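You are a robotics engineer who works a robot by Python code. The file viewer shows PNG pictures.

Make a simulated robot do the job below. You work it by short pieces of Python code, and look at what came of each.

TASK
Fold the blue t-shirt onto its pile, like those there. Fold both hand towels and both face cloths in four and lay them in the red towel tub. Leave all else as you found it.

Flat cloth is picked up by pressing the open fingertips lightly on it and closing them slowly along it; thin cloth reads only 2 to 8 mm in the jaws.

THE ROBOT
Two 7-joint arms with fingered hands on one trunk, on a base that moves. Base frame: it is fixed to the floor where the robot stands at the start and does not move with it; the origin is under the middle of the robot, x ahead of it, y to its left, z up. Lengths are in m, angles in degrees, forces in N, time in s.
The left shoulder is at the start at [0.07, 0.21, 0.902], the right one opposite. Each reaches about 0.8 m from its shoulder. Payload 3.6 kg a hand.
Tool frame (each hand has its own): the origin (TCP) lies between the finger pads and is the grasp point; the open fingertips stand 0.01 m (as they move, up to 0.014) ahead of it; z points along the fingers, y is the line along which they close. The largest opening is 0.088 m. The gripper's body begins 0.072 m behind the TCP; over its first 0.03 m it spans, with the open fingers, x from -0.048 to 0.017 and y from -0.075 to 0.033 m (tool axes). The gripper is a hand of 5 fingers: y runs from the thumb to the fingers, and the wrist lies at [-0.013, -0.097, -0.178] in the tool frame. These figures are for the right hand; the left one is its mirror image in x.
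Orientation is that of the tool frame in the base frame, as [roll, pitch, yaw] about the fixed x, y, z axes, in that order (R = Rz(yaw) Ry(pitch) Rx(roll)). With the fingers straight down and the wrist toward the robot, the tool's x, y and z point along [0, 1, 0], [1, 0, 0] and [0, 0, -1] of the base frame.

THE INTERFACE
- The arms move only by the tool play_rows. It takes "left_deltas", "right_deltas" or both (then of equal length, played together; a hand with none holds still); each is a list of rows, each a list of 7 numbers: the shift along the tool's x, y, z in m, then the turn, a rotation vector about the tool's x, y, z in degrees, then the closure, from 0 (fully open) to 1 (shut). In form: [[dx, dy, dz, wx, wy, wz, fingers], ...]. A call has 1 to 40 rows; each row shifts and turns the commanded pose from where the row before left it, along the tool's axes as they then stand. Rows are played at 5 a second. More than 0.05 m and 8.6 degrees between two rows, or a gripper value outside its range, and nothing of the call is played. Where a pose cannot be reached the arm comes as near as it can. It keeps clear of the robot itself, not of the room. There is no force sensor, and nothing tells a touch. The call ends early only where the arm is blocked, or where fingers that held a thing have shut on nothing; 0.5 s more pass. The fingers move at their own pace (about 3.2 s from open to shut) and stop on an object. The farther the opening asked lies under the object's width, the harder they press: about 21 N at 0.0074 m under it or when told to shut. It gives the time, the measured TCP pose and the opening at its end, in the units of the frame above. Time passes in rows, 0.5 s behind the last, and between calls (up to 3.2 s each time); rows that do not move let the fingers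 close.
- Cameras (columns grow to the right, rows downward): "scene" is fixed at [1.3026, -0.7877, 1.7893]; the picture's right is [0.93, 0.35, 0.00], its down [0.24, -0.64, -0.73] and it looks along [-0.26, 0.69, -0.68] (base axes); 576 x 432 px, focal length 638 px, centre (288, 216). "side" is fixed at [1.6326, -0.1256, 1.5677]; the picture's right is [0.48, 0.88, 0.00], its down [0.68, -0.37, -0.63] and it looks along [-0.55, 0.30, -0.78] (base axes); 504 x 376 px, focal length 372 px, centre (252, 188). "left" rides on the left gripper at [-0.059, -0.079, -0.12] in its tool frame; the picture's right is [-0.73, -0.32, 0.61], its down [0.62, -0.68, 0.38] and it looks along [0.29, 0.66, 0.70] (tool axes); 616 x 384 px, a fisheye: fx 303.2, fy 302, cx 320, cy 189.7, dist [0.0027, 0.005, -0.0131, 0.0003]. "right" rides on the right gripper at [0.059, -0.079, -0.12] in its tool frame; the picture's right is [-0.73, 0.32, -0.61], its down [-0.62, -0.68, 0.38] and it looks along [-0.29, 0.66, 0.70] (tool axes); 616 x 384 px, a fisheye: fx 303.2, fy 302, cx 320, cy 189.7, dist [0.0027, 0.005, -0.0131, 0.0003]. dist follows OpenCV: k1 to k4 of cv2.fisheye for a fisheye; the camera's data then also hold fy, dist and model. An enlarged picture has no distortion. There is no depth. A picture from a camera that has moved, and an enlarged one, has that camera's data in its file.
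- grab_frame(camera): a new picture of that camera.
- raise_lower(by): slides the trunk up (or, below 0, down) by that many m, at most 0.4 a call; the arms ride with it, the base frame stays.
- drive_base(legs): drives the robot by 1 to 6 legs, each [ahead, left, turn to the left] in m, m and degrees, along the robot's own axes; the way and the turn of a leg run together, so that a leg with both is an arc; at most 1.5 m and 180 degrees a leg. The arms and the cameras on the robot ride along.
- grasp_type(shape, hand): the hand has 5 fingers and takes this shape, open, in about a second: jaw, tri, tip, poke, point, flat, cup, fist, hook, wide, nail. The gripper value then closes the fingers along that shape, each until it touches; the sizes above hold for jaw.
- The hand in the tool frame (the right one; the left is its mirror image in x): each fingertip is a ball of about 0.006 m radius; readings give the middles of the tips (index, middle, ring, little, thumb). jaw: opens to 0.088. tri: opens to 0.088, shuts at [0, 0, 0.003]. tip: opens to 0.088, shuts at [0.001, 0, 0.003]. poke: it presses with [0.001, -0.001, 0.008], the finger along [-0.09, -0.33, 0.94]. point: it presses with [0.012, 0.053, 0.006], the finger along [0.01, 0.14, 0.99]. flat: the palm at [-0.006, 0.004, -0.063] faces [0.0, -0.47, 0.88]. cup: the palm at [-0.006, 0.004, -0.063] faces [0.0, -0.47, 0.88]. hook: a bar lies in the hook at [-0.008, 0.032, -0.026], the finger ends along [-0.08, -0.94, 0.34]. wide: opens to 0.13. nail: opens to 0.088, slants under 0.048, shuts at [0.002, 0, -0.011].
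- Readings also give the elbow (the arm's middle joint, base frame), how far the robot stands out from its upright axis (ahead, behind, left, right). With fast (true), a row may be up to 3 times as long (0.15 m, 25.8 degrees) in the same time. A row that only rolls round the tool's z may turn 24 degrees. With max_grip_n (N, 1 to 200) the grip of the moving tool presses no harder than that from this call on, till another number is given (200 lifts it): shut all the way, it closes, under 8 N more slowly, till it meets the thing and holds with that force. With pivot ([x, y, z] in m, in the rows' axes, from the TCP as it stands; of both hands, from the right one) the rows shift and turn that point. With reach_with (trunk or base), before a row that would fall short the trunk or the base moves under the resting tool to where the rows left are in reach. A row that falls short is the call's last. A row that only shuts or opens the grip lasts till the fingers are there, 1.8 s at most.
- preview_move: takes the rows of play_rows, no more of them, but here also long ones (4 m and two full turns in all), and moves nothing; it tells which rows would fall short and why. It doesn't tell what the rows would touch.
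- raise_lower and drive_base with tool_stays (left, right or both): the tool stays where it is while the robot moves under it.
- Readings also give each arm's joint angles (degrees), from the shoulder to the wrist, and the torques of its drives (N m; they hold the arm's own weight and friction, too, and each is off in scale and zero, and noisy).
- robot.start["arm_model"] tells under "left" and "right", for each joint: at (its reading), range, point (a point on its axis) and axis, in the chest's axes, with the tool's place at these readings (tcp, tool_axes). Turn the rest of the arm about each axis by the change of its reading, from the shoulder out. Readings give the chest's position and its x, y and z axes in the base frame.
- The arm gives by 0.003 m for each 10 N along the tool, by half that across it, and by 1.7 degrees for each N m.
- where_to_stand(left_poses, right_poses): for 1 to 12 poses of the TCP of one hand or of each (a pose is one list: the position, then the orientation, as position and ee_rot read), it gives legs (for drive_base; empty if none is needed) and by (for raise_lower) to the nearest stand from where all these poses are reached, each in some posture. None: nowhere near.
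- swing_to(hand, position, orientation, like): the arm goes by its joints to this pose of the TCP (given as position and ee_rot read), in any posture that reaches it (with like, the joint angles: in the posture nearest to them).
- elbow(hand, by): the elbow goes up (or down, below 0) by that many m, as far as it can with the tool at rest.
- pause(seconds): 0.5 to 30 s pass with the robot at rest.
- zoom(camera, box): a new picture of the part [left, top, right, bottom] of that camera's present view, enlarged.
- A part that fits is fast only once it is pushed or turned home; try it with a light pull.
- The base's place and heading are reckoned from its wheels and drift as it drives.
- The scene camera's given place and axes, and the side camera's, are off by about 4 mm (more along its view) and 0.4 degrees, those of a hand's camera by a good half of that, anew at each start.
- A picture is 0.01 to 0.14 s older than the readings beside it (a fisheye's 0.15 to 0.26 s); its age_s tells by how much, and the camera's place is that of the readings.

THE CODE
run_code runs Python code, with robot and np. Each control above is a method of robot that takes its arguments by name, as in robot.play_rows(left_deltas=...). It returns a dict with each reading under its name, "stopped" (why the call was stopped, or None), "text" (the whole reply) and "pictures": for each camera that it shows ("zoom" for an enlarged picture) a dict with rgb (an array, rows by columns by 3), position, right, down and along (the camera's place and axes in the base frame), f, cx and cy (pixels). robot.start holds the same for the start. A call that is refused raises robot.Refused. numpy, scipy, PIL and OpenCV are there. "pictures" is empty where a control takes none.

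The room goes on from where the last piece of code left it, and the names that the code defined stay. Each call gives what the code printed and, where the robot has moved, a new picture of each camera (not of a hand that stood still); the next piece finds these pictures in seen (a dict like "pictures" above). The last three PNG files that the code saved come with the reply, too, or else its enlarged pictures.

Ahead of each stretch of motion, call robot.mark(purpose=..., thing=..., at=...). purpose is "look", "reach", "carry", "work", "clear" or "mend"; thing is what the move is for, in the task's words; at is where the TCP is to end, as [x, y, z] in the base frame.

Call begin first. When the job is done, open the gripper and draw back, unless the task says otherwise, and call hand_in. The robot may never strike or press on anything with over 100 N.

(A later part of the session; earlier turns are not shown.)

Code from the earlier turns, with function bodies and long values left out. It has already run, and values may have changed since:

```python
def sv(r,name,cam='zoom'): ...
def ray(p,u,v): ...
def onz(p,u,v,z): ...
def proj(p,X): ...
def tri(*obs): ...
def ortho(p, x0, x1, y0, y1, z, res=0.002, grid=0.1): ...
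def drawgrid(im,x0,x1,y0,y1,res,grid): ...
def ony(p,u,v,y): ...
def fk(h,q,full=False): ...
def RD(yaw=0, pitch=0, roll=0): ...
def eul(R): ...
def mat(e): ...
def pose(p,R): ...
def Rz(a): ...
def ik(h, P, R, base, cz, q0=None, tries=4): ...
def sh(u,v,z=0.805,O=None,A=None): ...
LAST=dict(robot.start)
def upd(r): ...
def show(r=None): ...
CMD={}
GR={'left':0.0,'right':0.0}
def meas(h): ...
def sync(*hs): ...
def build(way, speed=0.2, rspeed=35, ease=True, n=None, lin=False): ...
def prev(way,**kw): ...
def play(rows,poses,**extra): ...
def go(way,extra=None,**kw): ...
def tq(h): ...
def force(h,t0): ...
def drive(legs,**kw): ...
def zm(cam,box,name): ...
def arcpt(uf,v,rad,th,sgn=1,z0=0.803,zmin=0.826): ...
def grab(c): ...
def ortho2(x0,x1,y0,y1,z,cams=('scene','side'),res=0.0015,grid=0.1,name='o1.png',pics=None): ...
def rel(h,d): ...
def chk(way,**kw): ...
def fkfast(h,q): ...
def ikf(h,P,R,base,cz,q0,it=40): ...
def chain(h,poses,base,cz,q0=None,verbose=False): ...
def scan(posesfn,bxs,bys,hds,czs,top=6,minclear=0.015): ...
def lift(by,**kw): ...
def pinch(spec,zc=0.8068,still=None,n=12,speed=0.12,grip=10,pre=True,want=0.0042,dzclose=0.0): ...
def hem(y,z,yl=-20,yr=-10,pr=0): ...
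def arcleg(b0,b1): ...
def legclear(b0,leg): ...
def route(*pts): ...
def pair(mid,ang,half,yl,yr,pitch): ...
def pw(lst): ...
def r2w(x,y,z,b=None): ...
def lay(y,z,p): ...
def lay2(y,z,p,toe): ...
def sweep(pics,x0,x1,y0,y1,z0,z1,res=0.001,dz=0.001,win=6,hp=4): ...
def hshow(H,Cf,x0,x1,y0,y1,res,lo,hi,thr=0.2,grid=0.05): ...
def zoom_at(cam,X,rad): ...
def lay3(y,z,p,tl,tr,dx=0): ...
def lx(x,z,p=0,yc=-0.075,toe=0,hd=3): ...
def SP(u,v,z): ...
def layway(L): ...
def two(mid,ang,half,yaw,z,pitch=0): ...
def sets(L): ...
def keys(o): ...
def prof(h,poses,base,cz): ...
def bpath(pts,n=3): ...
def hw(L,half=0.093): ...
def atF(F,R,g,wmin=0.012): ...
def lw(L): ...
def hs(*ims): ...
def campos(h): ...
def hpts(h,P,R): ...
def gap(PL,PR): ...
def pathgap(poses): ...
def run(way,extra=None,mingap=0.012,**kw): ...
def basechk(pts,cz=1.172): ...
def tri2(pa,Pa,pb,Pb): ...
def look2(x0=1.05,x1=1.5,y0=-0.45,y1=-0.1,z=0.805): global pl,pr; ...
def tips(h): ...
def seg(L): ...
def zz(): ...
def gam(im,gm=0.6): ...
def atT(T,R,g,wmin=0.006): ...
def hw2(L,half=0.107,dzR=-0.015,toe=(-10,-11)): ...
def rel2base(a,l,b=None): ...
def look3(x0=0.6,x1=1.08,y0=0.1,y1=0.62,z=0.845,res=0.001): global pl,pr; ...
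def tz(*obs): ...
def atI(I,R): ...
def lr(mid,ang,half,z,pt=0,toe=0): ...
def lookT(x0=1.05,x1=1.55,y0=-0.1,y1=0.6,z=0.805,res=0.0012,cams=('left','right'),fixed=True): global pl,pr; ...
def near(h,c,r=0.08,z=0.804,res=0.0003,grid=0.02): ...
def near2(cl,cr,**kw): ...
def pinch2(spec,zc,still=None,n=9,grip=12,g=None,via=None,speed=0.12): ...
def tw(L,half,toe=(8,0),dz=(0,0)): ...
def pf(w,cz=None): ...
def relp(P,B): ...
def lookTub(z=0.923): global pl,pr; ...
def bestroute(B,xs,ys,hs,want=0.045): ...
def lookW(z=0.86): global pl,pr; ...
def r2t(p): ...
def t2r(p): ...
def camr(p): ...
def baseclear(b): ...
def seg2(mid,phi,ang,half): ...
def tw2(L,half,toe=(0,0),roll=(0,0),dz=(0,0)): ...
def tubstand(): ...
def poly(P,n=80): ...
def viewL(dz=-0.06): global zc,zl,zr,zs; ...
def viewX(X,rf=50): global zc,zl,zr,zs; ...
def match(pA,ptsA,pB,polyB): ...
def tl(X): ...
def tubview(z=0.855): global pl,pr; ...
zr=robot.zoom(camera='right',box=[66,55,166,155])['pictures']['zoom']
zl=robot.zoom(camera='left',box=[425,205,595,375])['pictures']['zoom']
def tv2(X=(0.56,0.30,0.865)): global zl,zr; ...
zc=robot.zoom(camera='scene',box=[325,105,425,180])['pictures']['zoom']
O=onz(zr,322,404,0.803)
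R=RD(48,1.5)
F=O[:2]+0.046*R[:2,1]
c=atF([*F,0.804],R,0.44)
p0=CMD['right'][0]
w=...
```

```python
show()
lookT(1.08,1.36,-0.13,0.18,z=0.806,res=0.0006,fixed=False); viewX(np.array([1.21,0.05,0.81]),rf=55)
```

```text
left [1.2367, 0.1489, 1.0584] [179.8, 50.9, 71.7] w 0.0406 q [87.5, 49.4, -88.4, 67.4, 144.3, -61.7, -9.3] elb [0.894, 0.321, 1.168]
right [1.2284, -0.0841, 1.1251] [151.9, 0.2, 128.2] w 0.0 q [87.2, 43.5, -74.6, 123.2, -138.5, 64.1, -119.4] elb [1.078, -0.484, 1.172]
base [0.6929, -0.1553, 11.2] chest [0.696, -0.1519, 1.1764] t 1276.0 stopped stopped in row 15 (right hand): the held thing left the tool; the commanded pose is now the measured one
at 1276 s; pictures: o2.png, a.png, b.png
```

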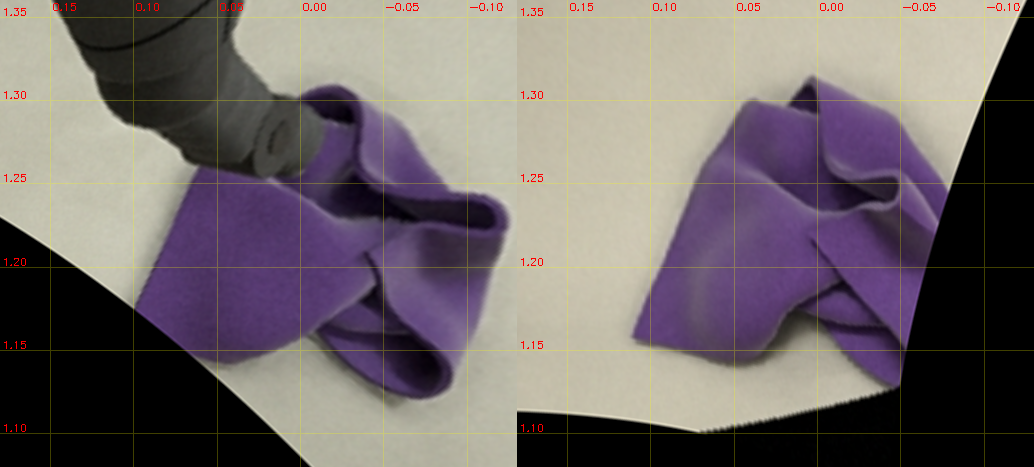

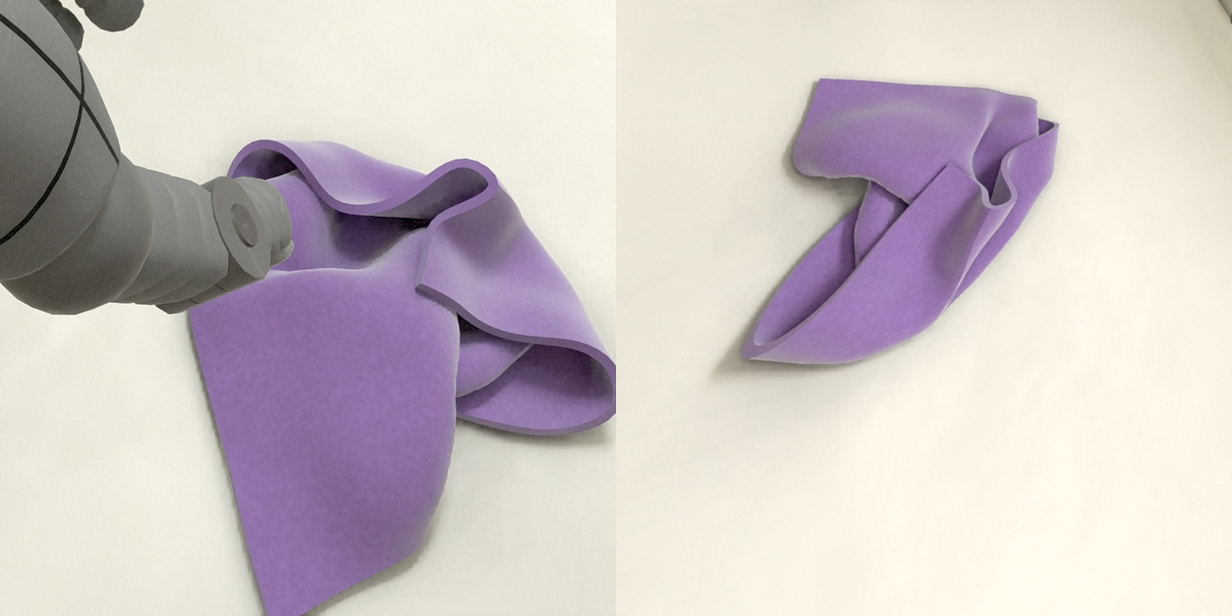

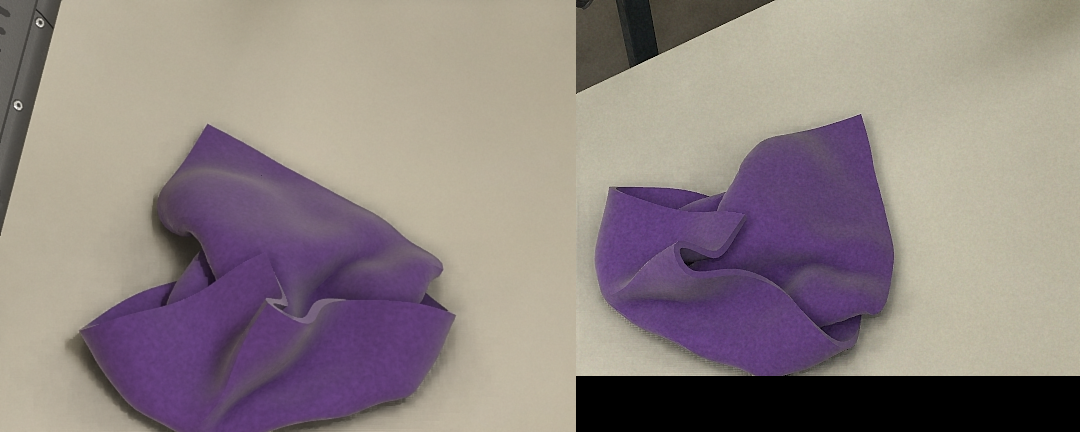

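```python
O,e=tri((zr,204,79),(camr(zc),210,124)); print(O,e); O=onz(zr,204,79,0.806); print(O)
R=RD(-60,1.5); g_=0.33; F=O[:2]+0.056*R[:2,1]; c=atF([*F,0.803],R,g_); print(F,c)
robot.mark(purpose='reach',thing='purple face cloth, free corner',at=c.tolist())
w={'left':[(np.r_[c[:2]+[0.02,0.02],0.94],RD(-50,1.5,-12),0.38),(np.r_[c[:2],0.865],R,g_)],
   'right':[(np.array([1.23,-0.16,1.08]),RD(38,14,16),0.7),(np.array([1.23,-0.20,1.04]),RD(38,4,28),0.52)]}
pf(w); run(w,speed=0.16)
lookT(1.10,1.26,0.0,0.16,z=0.806,res=0.0003,fixed=False); viewX(np.array([1.18,0.08,0.81]),rf=45); print(tips('left'))
```

```text
[1.1568 0.1103 0.8062] [0.0008, 0.0008]
[1.1575 0.1111 0.806 ]
[1.1855 0.0626] [1.1677 0.0934 0.8051]
{'left': [30, 41], 'right': [28, 14]}
t 1279.7 err mm {'left': [0.7, 0.9, -0.3], 'right': [0.3, -0.8, -0.1]} w 0.0577 0.0402
[[1.1823 0.0615 0.8628]
 [1.1939 0.0686 0.8622]
 [1.2061 0.075  0.8658]
 [1.2164 0.0815 0.8753]
 [1.1509 0.1255 0.8619]]
at 1280 s; pictures: scene, right, left, side, o2.png, a.png, b.png
```

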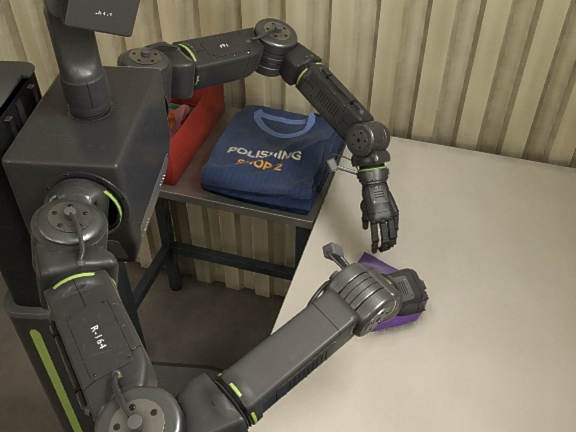

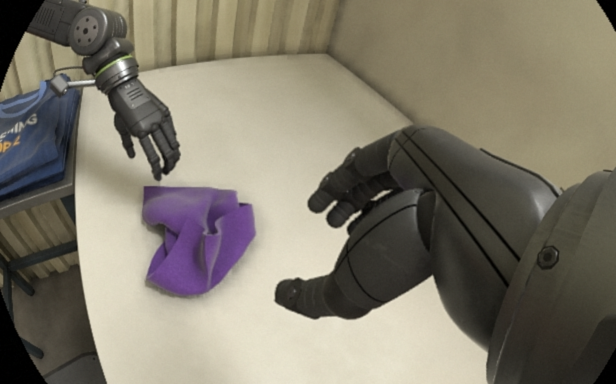

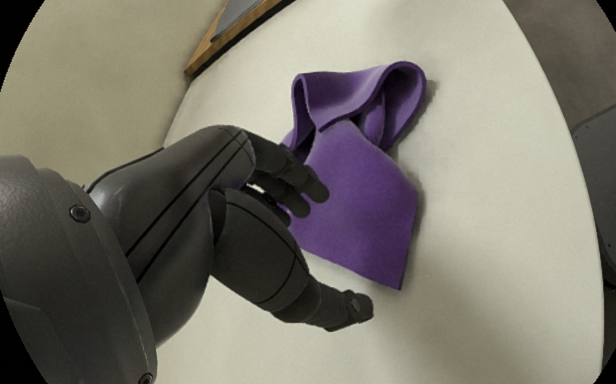

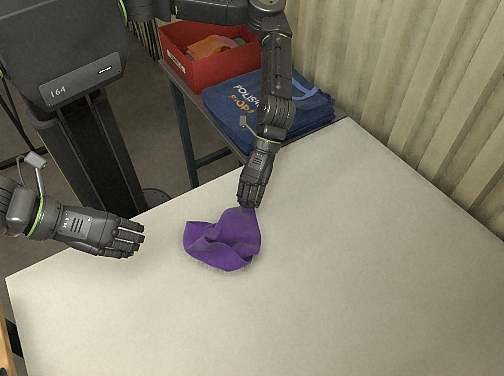

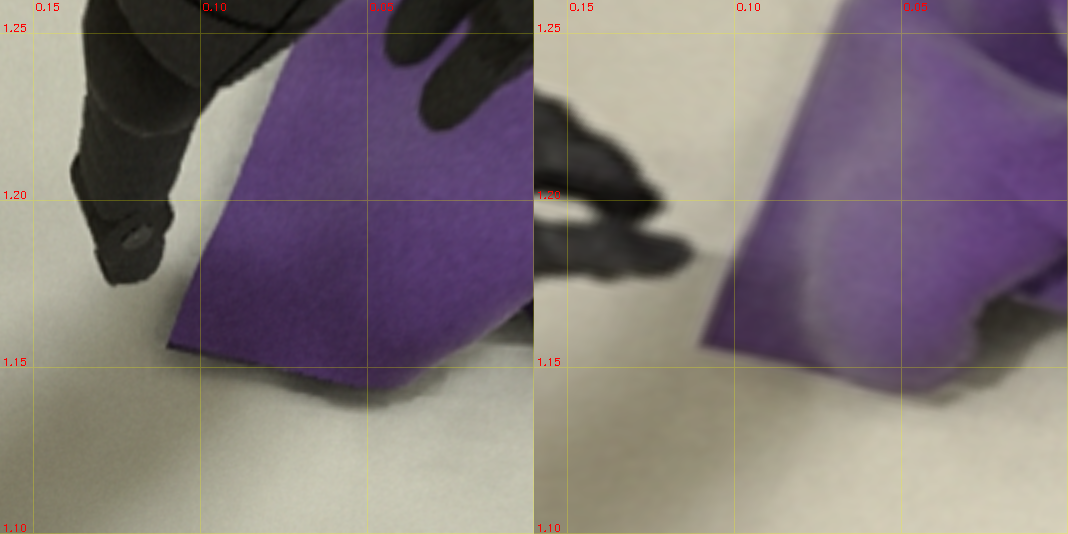

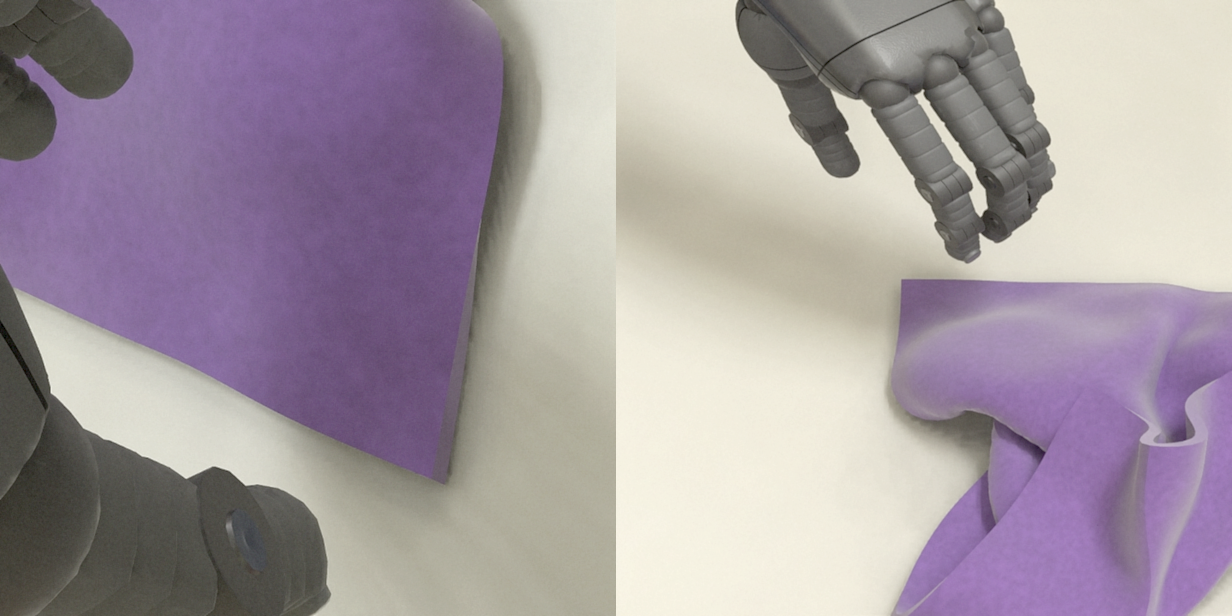

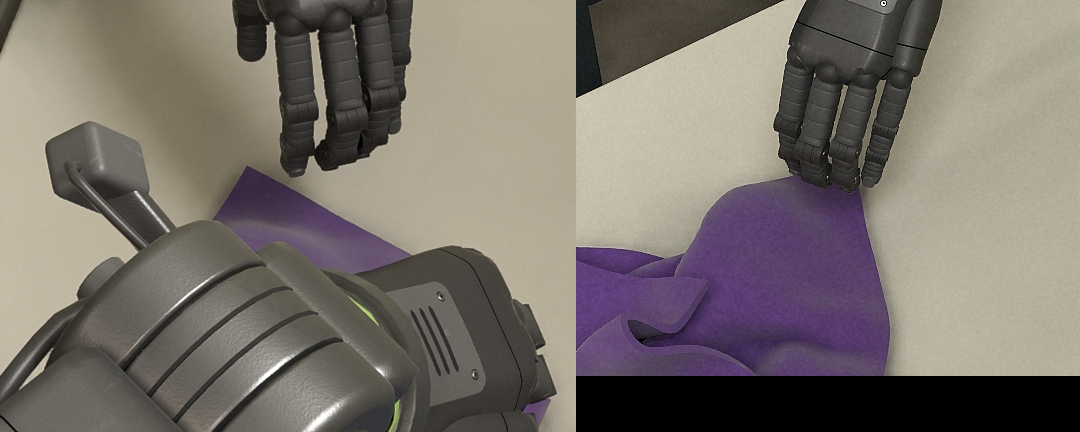

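```python
robot.mark(purpose='reach',thing='purple face cloth, free corner',at=c.tolist())
pinch2({'left':(c[:2],R)},c[2],still={'left':1},n=12,grip=12,g=g_)
viewX(np.array([1.18,0.07,0.815]),rf=45); zz()
```

```text
t 1281.0 err mm {'left': [0.4, 1.1, -1.0]} w 0.0577 0.0402
t 1282.2 err mm {'left': [1.0, 0.3, 5.3]} w 0.0573 0.0402
press {'left': array([ 1.2, -1.2,  9.3])}
t 1285.1 err mm {'left': [-0.0, 1.5, 4.7]} w 0.0125 0.0402
closed {'left': array([-1.3,  2.1, 11.3])}
left [1.1799, 0.0737, 0.8098] [[-0.0053, 0.0075, 0.0019], [0.0091, 0.0093, 0.0014], [0.0226, 0.0079, -0.0001], [0.034, 0.0091, -0.0099], [-0.0014, -0.0063, -0.0005]]
at 1285 s; pictures: scene, left, side, a.png, b.png, z2.png
```

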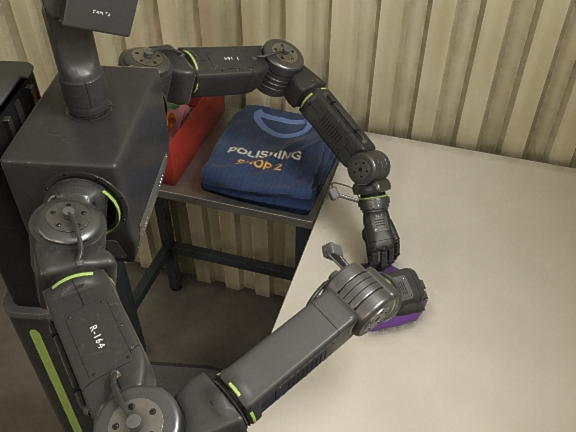

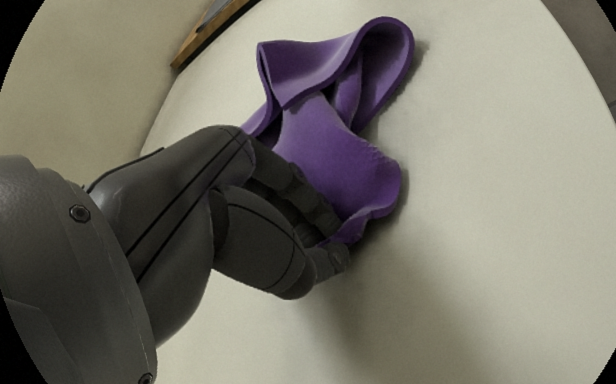

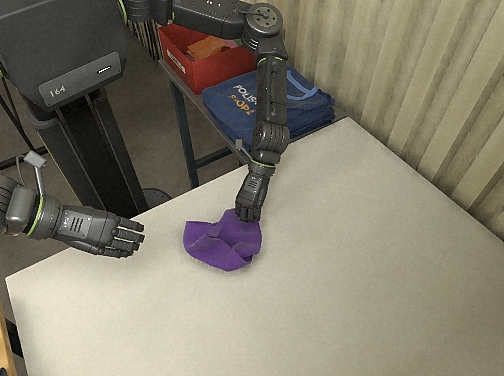

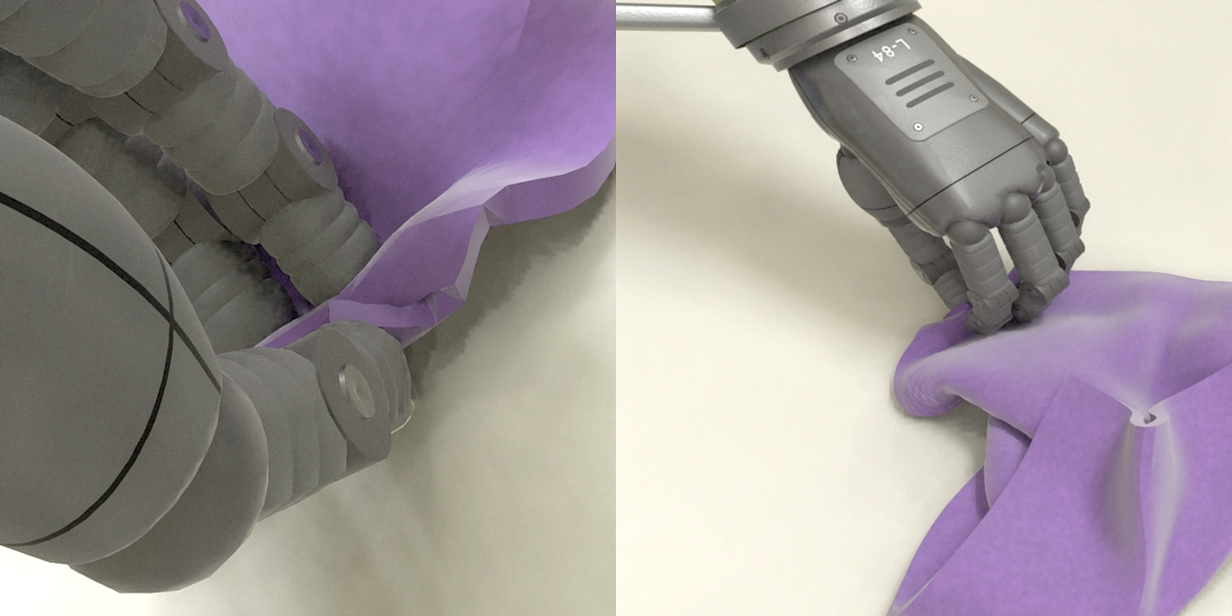

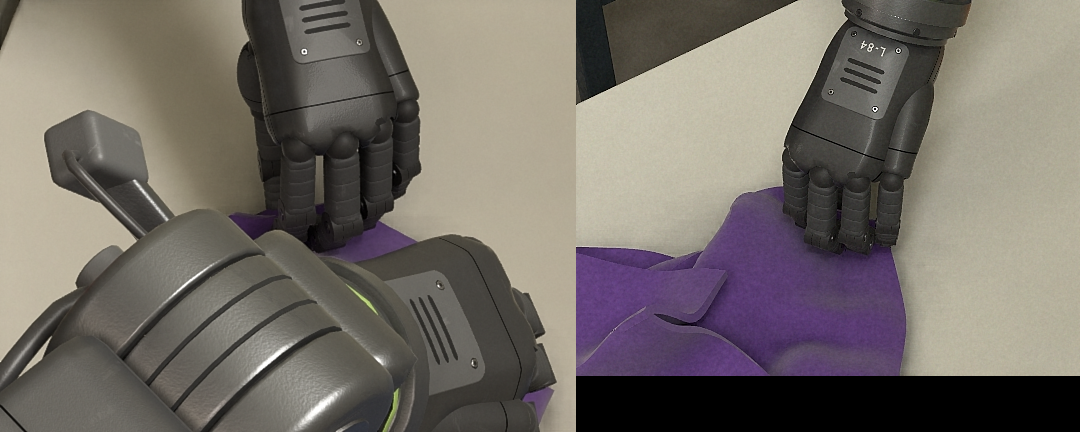

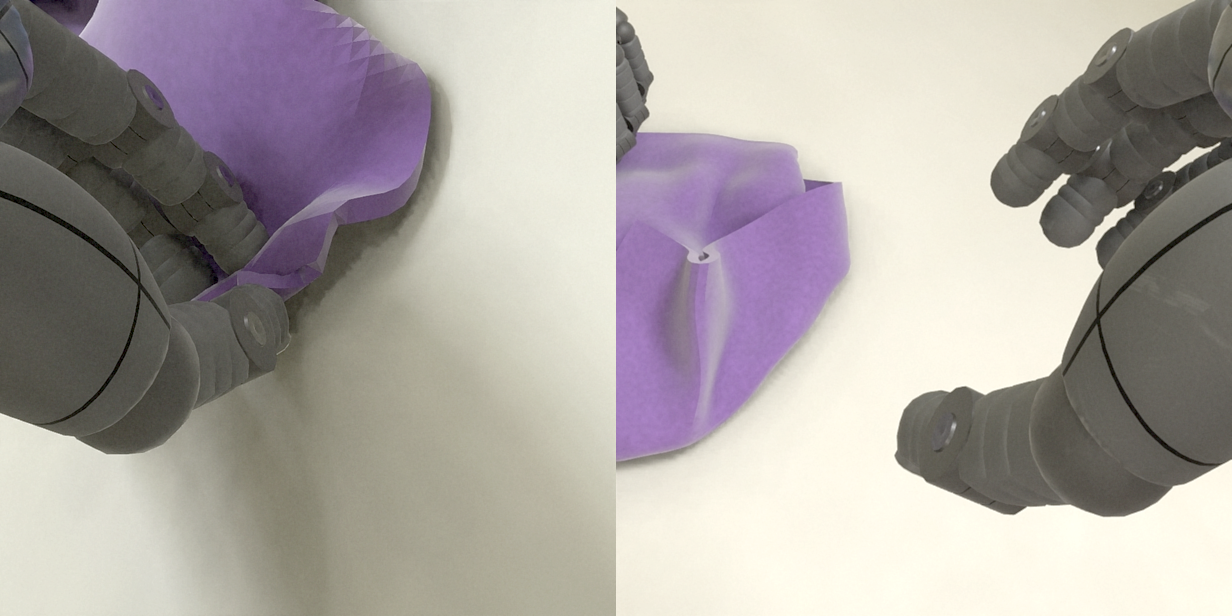

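```python
p0=CMD['left'][0]
w={'left':[(p0+[0.002,-0.003,0.04],RD(-58,5),None),(p0+[0.01,-0.012,0.11],RD(-48,12),None)]}
robot.mark(purpose='work',thing='purple face cloth: lift by the corner',at=w['left'][-1][0].tolist())
run(w,speed=0.08); viewX(meas('left')[0],rf=35)
```

```text
t 1287.4 err mm {'left': [0.7, 1.8, -1.2]} w 0.0059 0.0402
at 1287 s; pictures: scene, left, side, a.png, b.png
```

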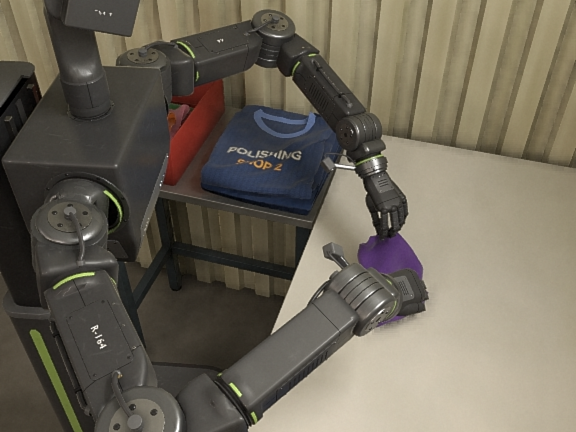

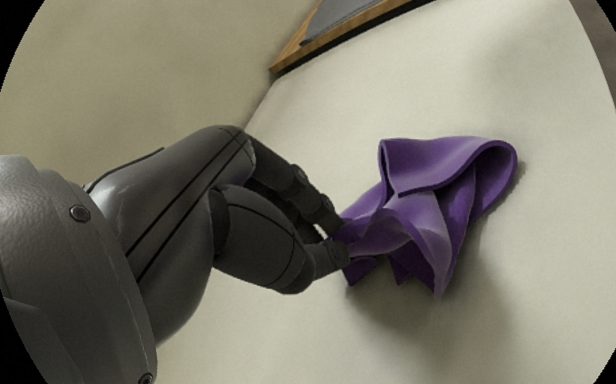

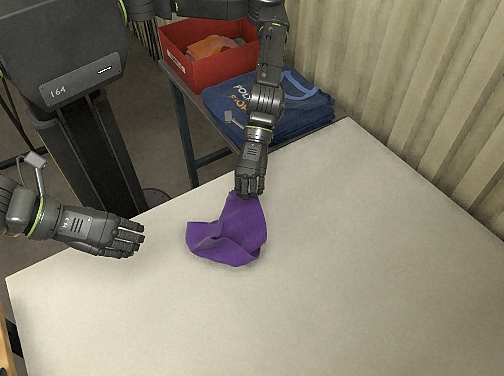

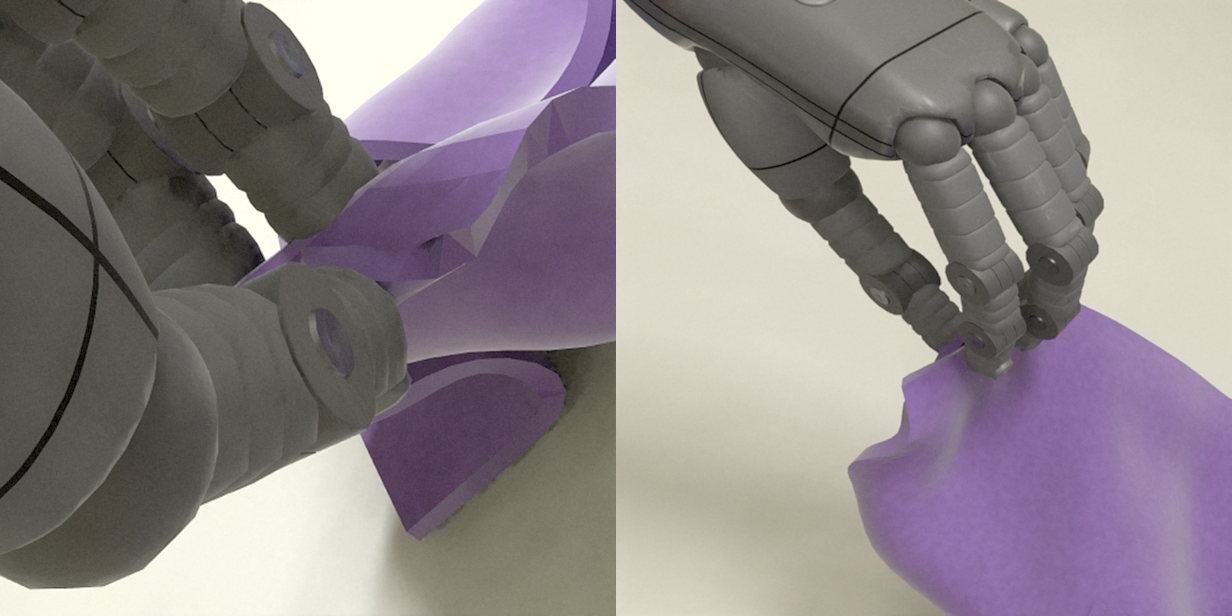

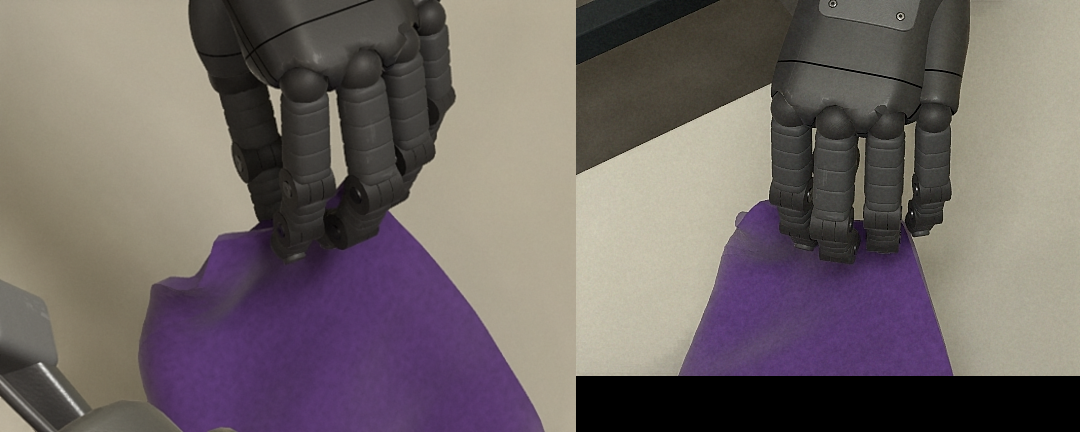

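```python
w={'left':[(np.array([1.22,0.06,1.04]),RD(-34,16),None),(np.array([1.25,0.06,1.185]),RD(-22,24),None)],
   'right':[(np.array([1.235,-0.20,1.04]),RD(40,2,40),None),(np.array([1.24,-0.17,1.04]),RD(40,0,54),None)]}
pf(w)
robot.mark(purpose='work',thing='purple face cloth: lift by the corner',at=[1.25,0.06,1.185])
run(w,speed=0.11); viewX(np.array([1.24,0.04,1.03]),rf=75)
```

```text
{'left': [36, 38], 'right': [7, 8]}
t 1290.8 err mm {'left': [0.1, 1.2, -1.4], 'right': [0.8, -0.9, 0.4]} w 0.0059 0.0402
at 1293 s; pictures: scene, right, left, side, a.png, b.png
```

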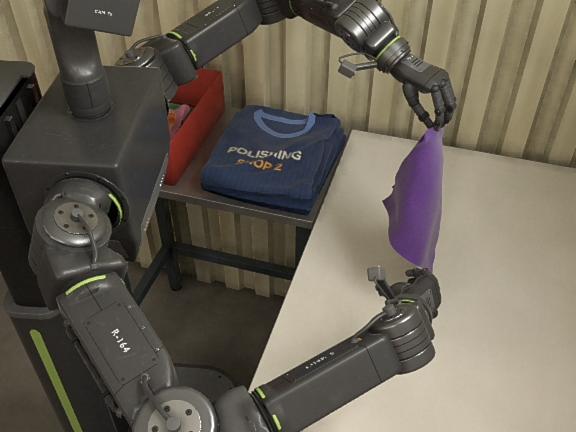

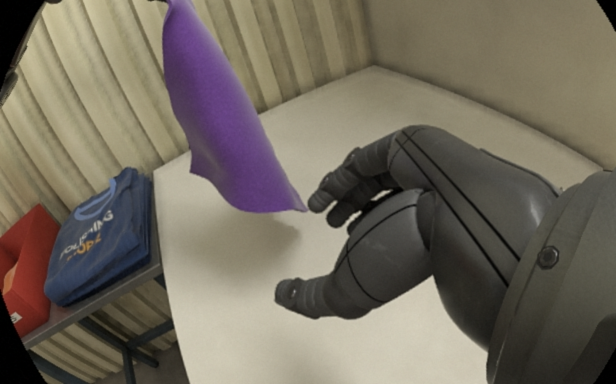

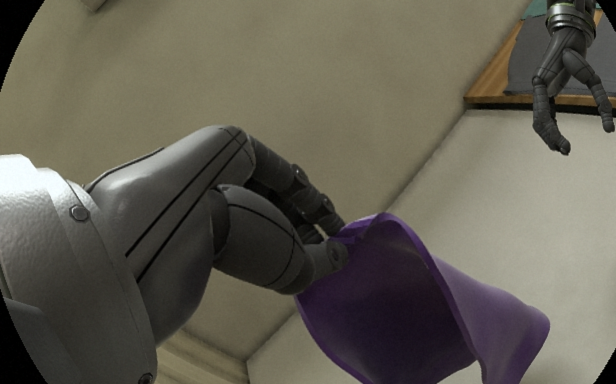

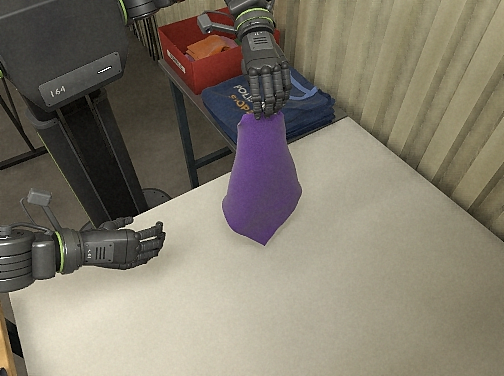

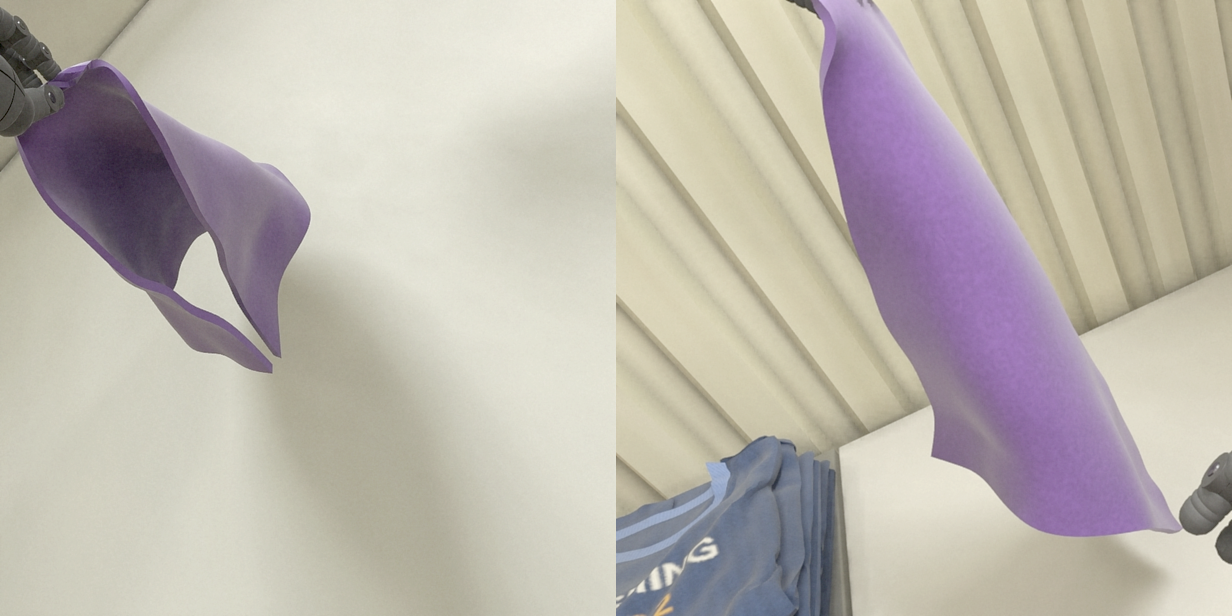

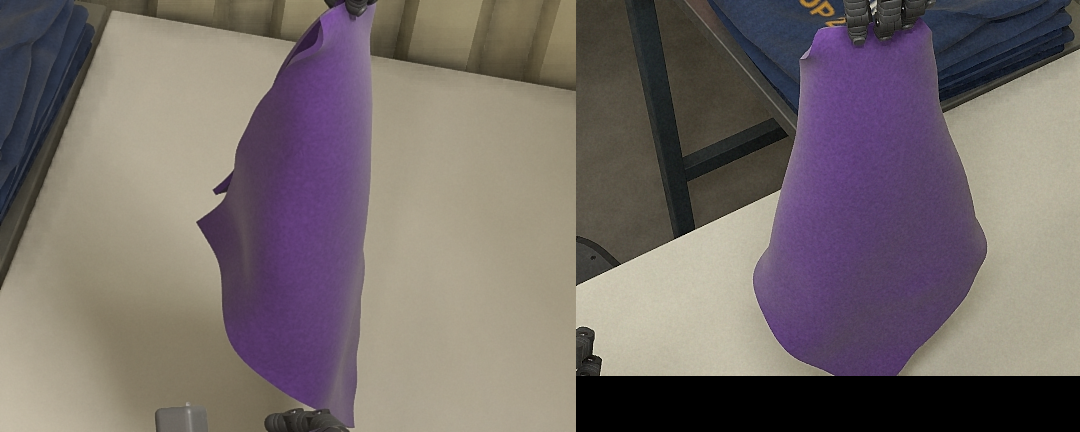

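```python
viewX(np.array([1.20,0.06,1.02]),rf=55)
b=LAST['robot x, y, heading']
for P in ([1.25,0.06,1.185],[1.30,0.0,1.185],[1.33,-0.05,1.185]):
  for pt in (24,10):
    print('L',P,pt,prof('left',[(np.array(P),RD(yw,pt,0)) for yw in (-10,10,25,40,55,70,85)],b,1.177))
for P in ([1.21,0.0,1.0],[1.27,-0.06,1.0],[1.30,-0.11,1.0]):
  for rl in (62,45,30):
    print('R',P,rl,prof('right',[(np.array(P),RD(yw,0,rl)) for yw in (30,10,-10,-25,-40,-55,-70)],b,1.177))
```

```text
L [1.25, 0.06, 1.185] 24 [32, 20, 14, 9, 4, -11, -70]
L [1.25, 0.06, 1.185] 10 [27, 21, 16, 11, 5, -4, -51]
L [1.3, 0.0, 1.185] 24 [33, 22, 16, 9, 1, -38, -88]
L [1.3, 0.0, 1.185] 10 [28, 22, 16, 9, 1, -29, -90]
L [1.33, -0.05, 1.185] 24 [33, 22, 15, 6, -11, -63, -90]
L [1.33, -0.05, 1.185] 10 [28, 21, 14, 6, -17, -56, -83]
R [1.21, 0.0, 1.0] 62 [36, 20, -26, 2, 5, 2, -15]
R [1.21, 0.0, 1.0] 45 [46, 24, 14, 16, 11, 7, 1]
R [1.21, 0.0, 1.0] 30 [44, 32, 23, 18, 13, 8, 2]
R [1.27, -0.06, 1.0] 62 [17, 42, 4, -25, 7, 3, 0]
R [1.27, -0.06, 1.0] 45 [28, 39, 16, 17, 13, 9, 5]
R [1.27, -0.06, 1.0] 30 [41, 38, 26, 20, 15, 10, 5]
R [1.3, -0.11, 1.0] 62 [9, 49, 14, -24, 1, 3, 1]
R [1.3, -0.11, 1.0] 45 [16, 46, 20, 15, 14, 9, 6]
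R [1.3, -0.11, 1.0] 30 [26, 41, 28, 21, 15, 11, 6]
at 1298 s; pictures: a.png, b.png
```

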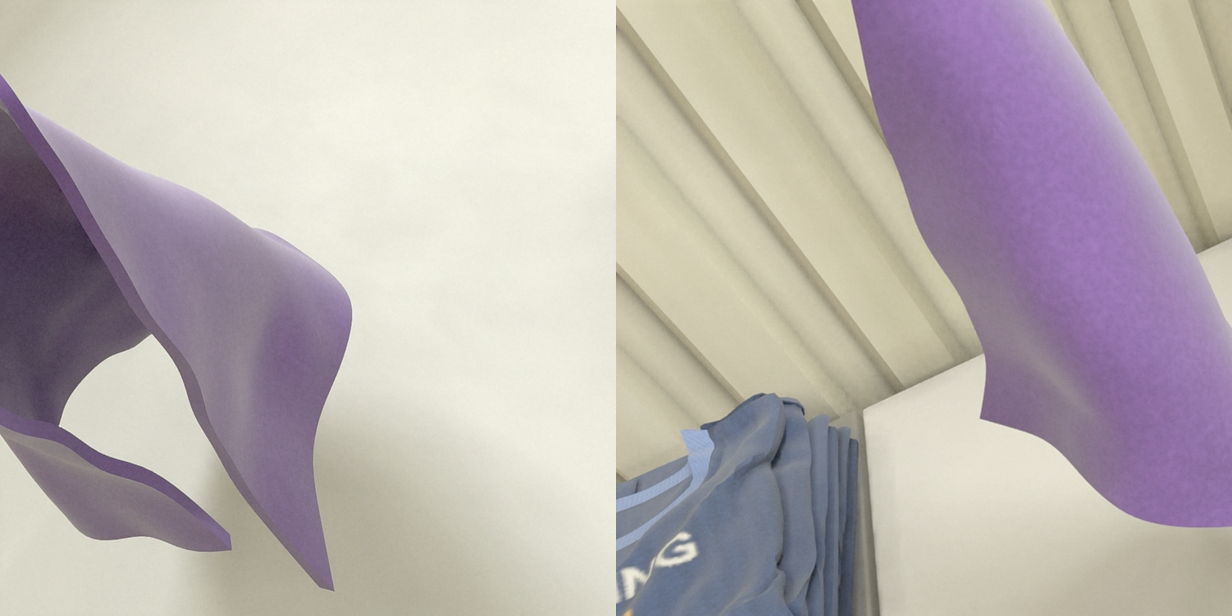

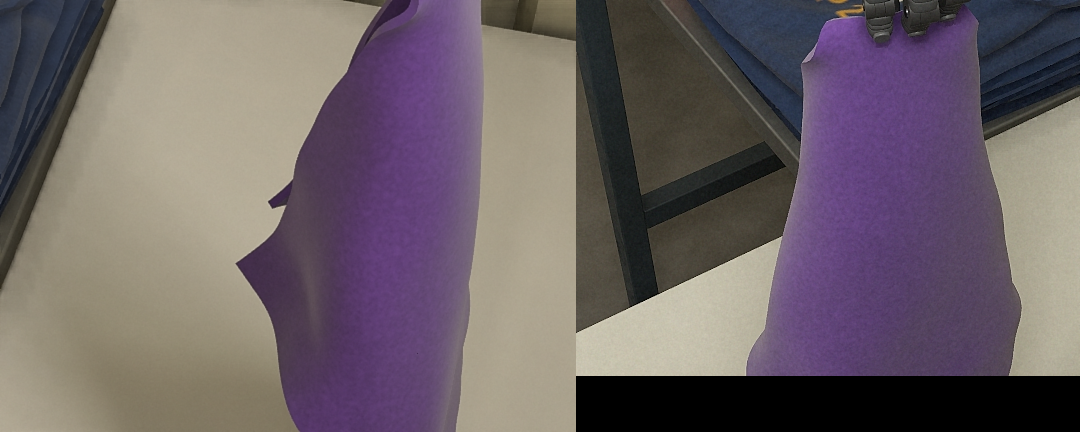

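```python
Q,e=tri((zl,328,589),(zr,365,418)); print(Q,e,tz((zl,328,589),(camr(zc),240,262)))
Q2,e=tri((zl,229,545),(camr(zc),274,204)); print(Q2,e)
print('edge'); match(zl,[(285,545),(240,490),(205,420),(180,360),(130,290)],zr,[(365,418),(370,380),(365,340),(345,290),(305,230),(280,160),(245,60)])
print('bottom'); match(zl,[(322,540),(314,470),(325,400),(350,320)],zr,[(365,418),(400,428),(440,448),(480,490),(530,522),(600,527)])
Pl=meas('left')[0]; Pn=np.array([1.29,0.03,1.19]); Qn=Pn+Rz(66)@(Q-Pl); print(Qn, Pn+Rz(66)@(Q2-Pl))
```

```text
[1.1773 0.0823 0.9798] [0.0012, 0.0012] (array([1.1783, 0.0832, 0.9662]), [0.0007, 0.0007])
[1.1905 0.093  0.9989] [0.0012, 0.0012]
edge
(285, 545) [1.185 0.081 0.99 ] [0.0001, 0.0001] [368. 396.]
(240, 490) [1.194 0.078 1.008] [0.0001, 0.0001] [367. 354.]
(205, 420) [1.2   0.067 1.035] [0.0001, 0.0001] [350. 302.]
(180, 360) [1.201 0.058 1.066] [0.0001, 0.0001] [309. 236.]
(130, 290) [1.207 0.052 1.094] [0.0001, 0.0001] [278. 155.]
bottom
(322, 540) [1.181 0.072 0.983] [0.0, 0.0] [372. 420.]
(314, 470) [1.192 0.057 0.979] [0.0, 0.0] [406. 431.]
(325, 400) [1.198 0.036 0.983] [0.0, 0.0] [426. 441.]
(350, 320) [1.199 0.009 1.001] [0.0, 0.0] [420. 438.]
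[ 1.2411 -0.0279  0.9862] [ 1.2367 -0.0115  1.0053]
at 1298 s; pictures: none, as the robot has not moved
```

```python
w={'left':[(np.array([1.29,0.03,1.19]),RD(48,12),None)],'right':[(np.array([1.185,-0.10,1.03]),RD(-35,0,45),0.56)]}
pf(w); ok,rows,poses=chk(w,speed=0.11,rspeed=28); print(pathgap(poses))
robot.mark(purpose='reach',thing='purple face cloth, second corner',at=[1.185,-0.10,1.03])
run(w,speed=0.11,rspeed=28); viewX(np.array([1.245,-0.02,1.02]),rf=55)
```

```text
{'left': [6], 'right': [11]}
[0.238, 0.234, 0.23, 0.225, 0.206, 0.185, 0.167, 0.152, 0.14, 0.134, 0.132, 0.135, 0.13, 0.13, 0.132, 0.134]
t 1306.3 err mm {'left': [-0.6, 0.7, -1.4], 'right': [0.5, 0.1, 0.0]} w 0.0043 0.0382
at 1308 s; pictures: scene, right, left, side, a.png, b.png
```

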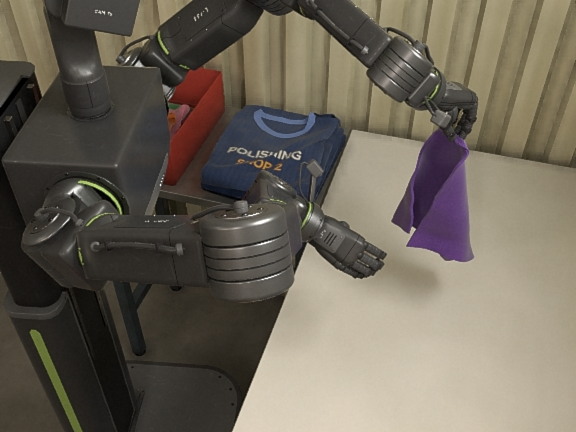

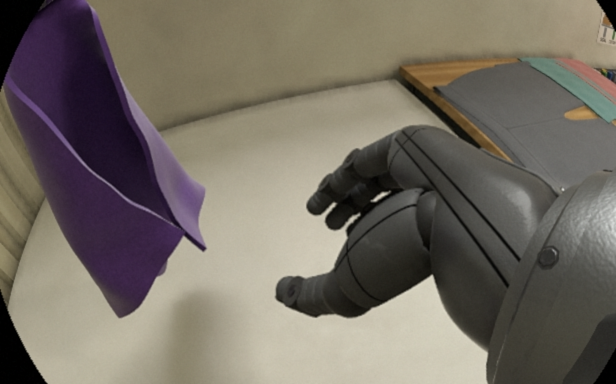

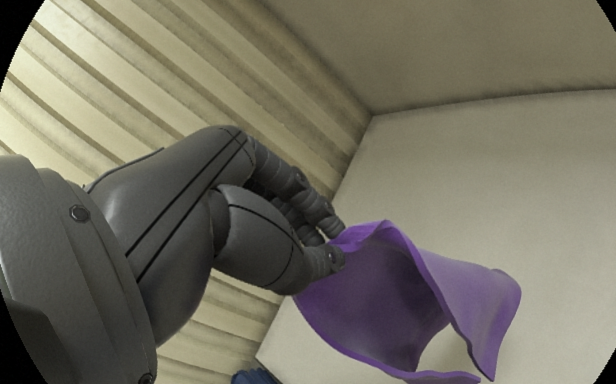

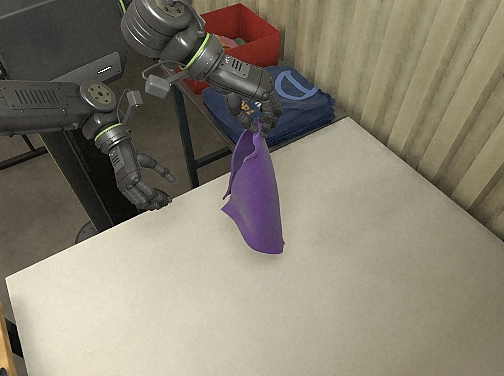

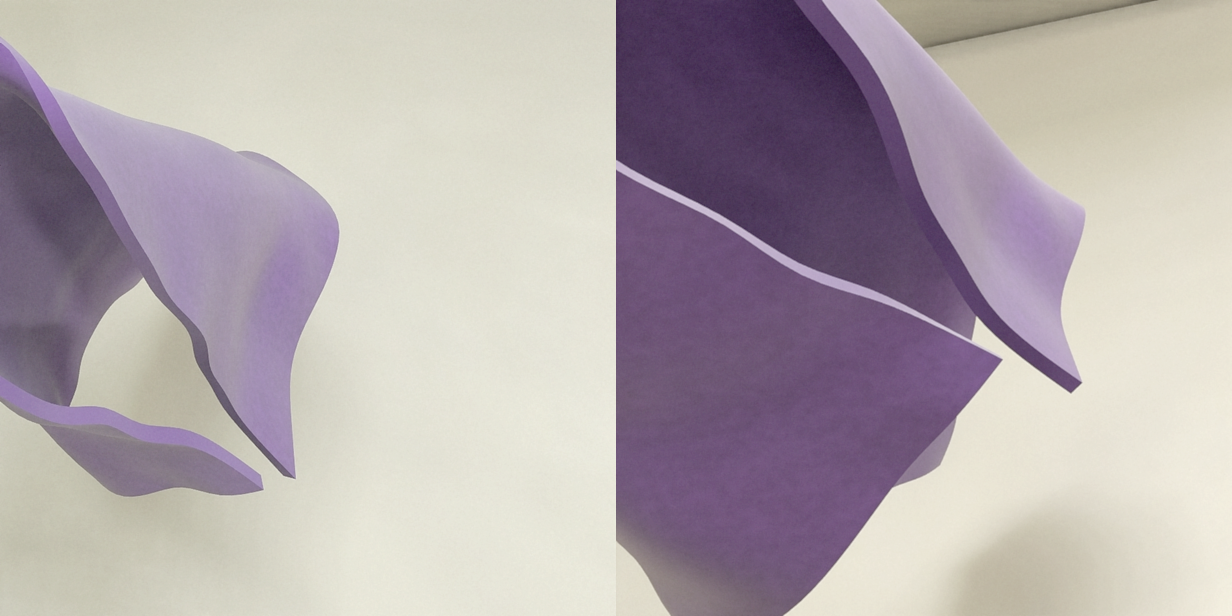

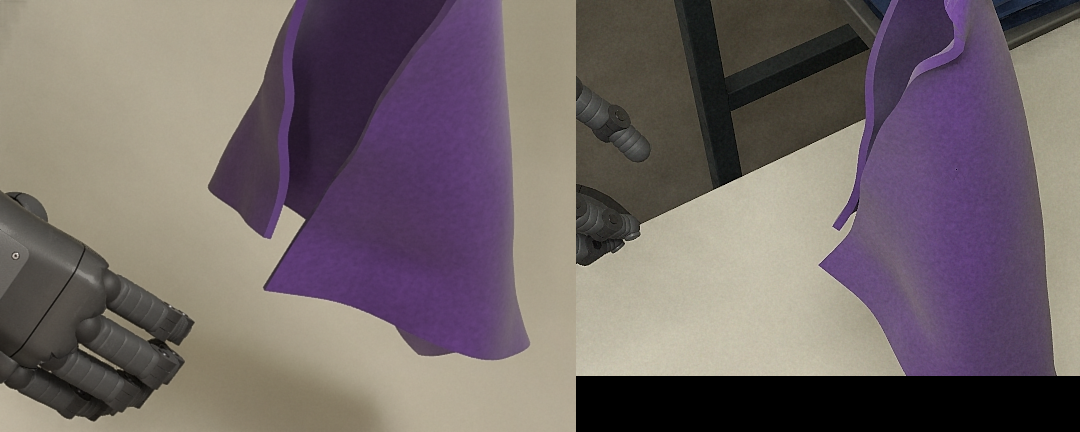

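```python
viewX(np.array([1.245,-0.02,1.02]),rf=55)
```

```text
at 1310 s; pictures: a.png, b.png
```

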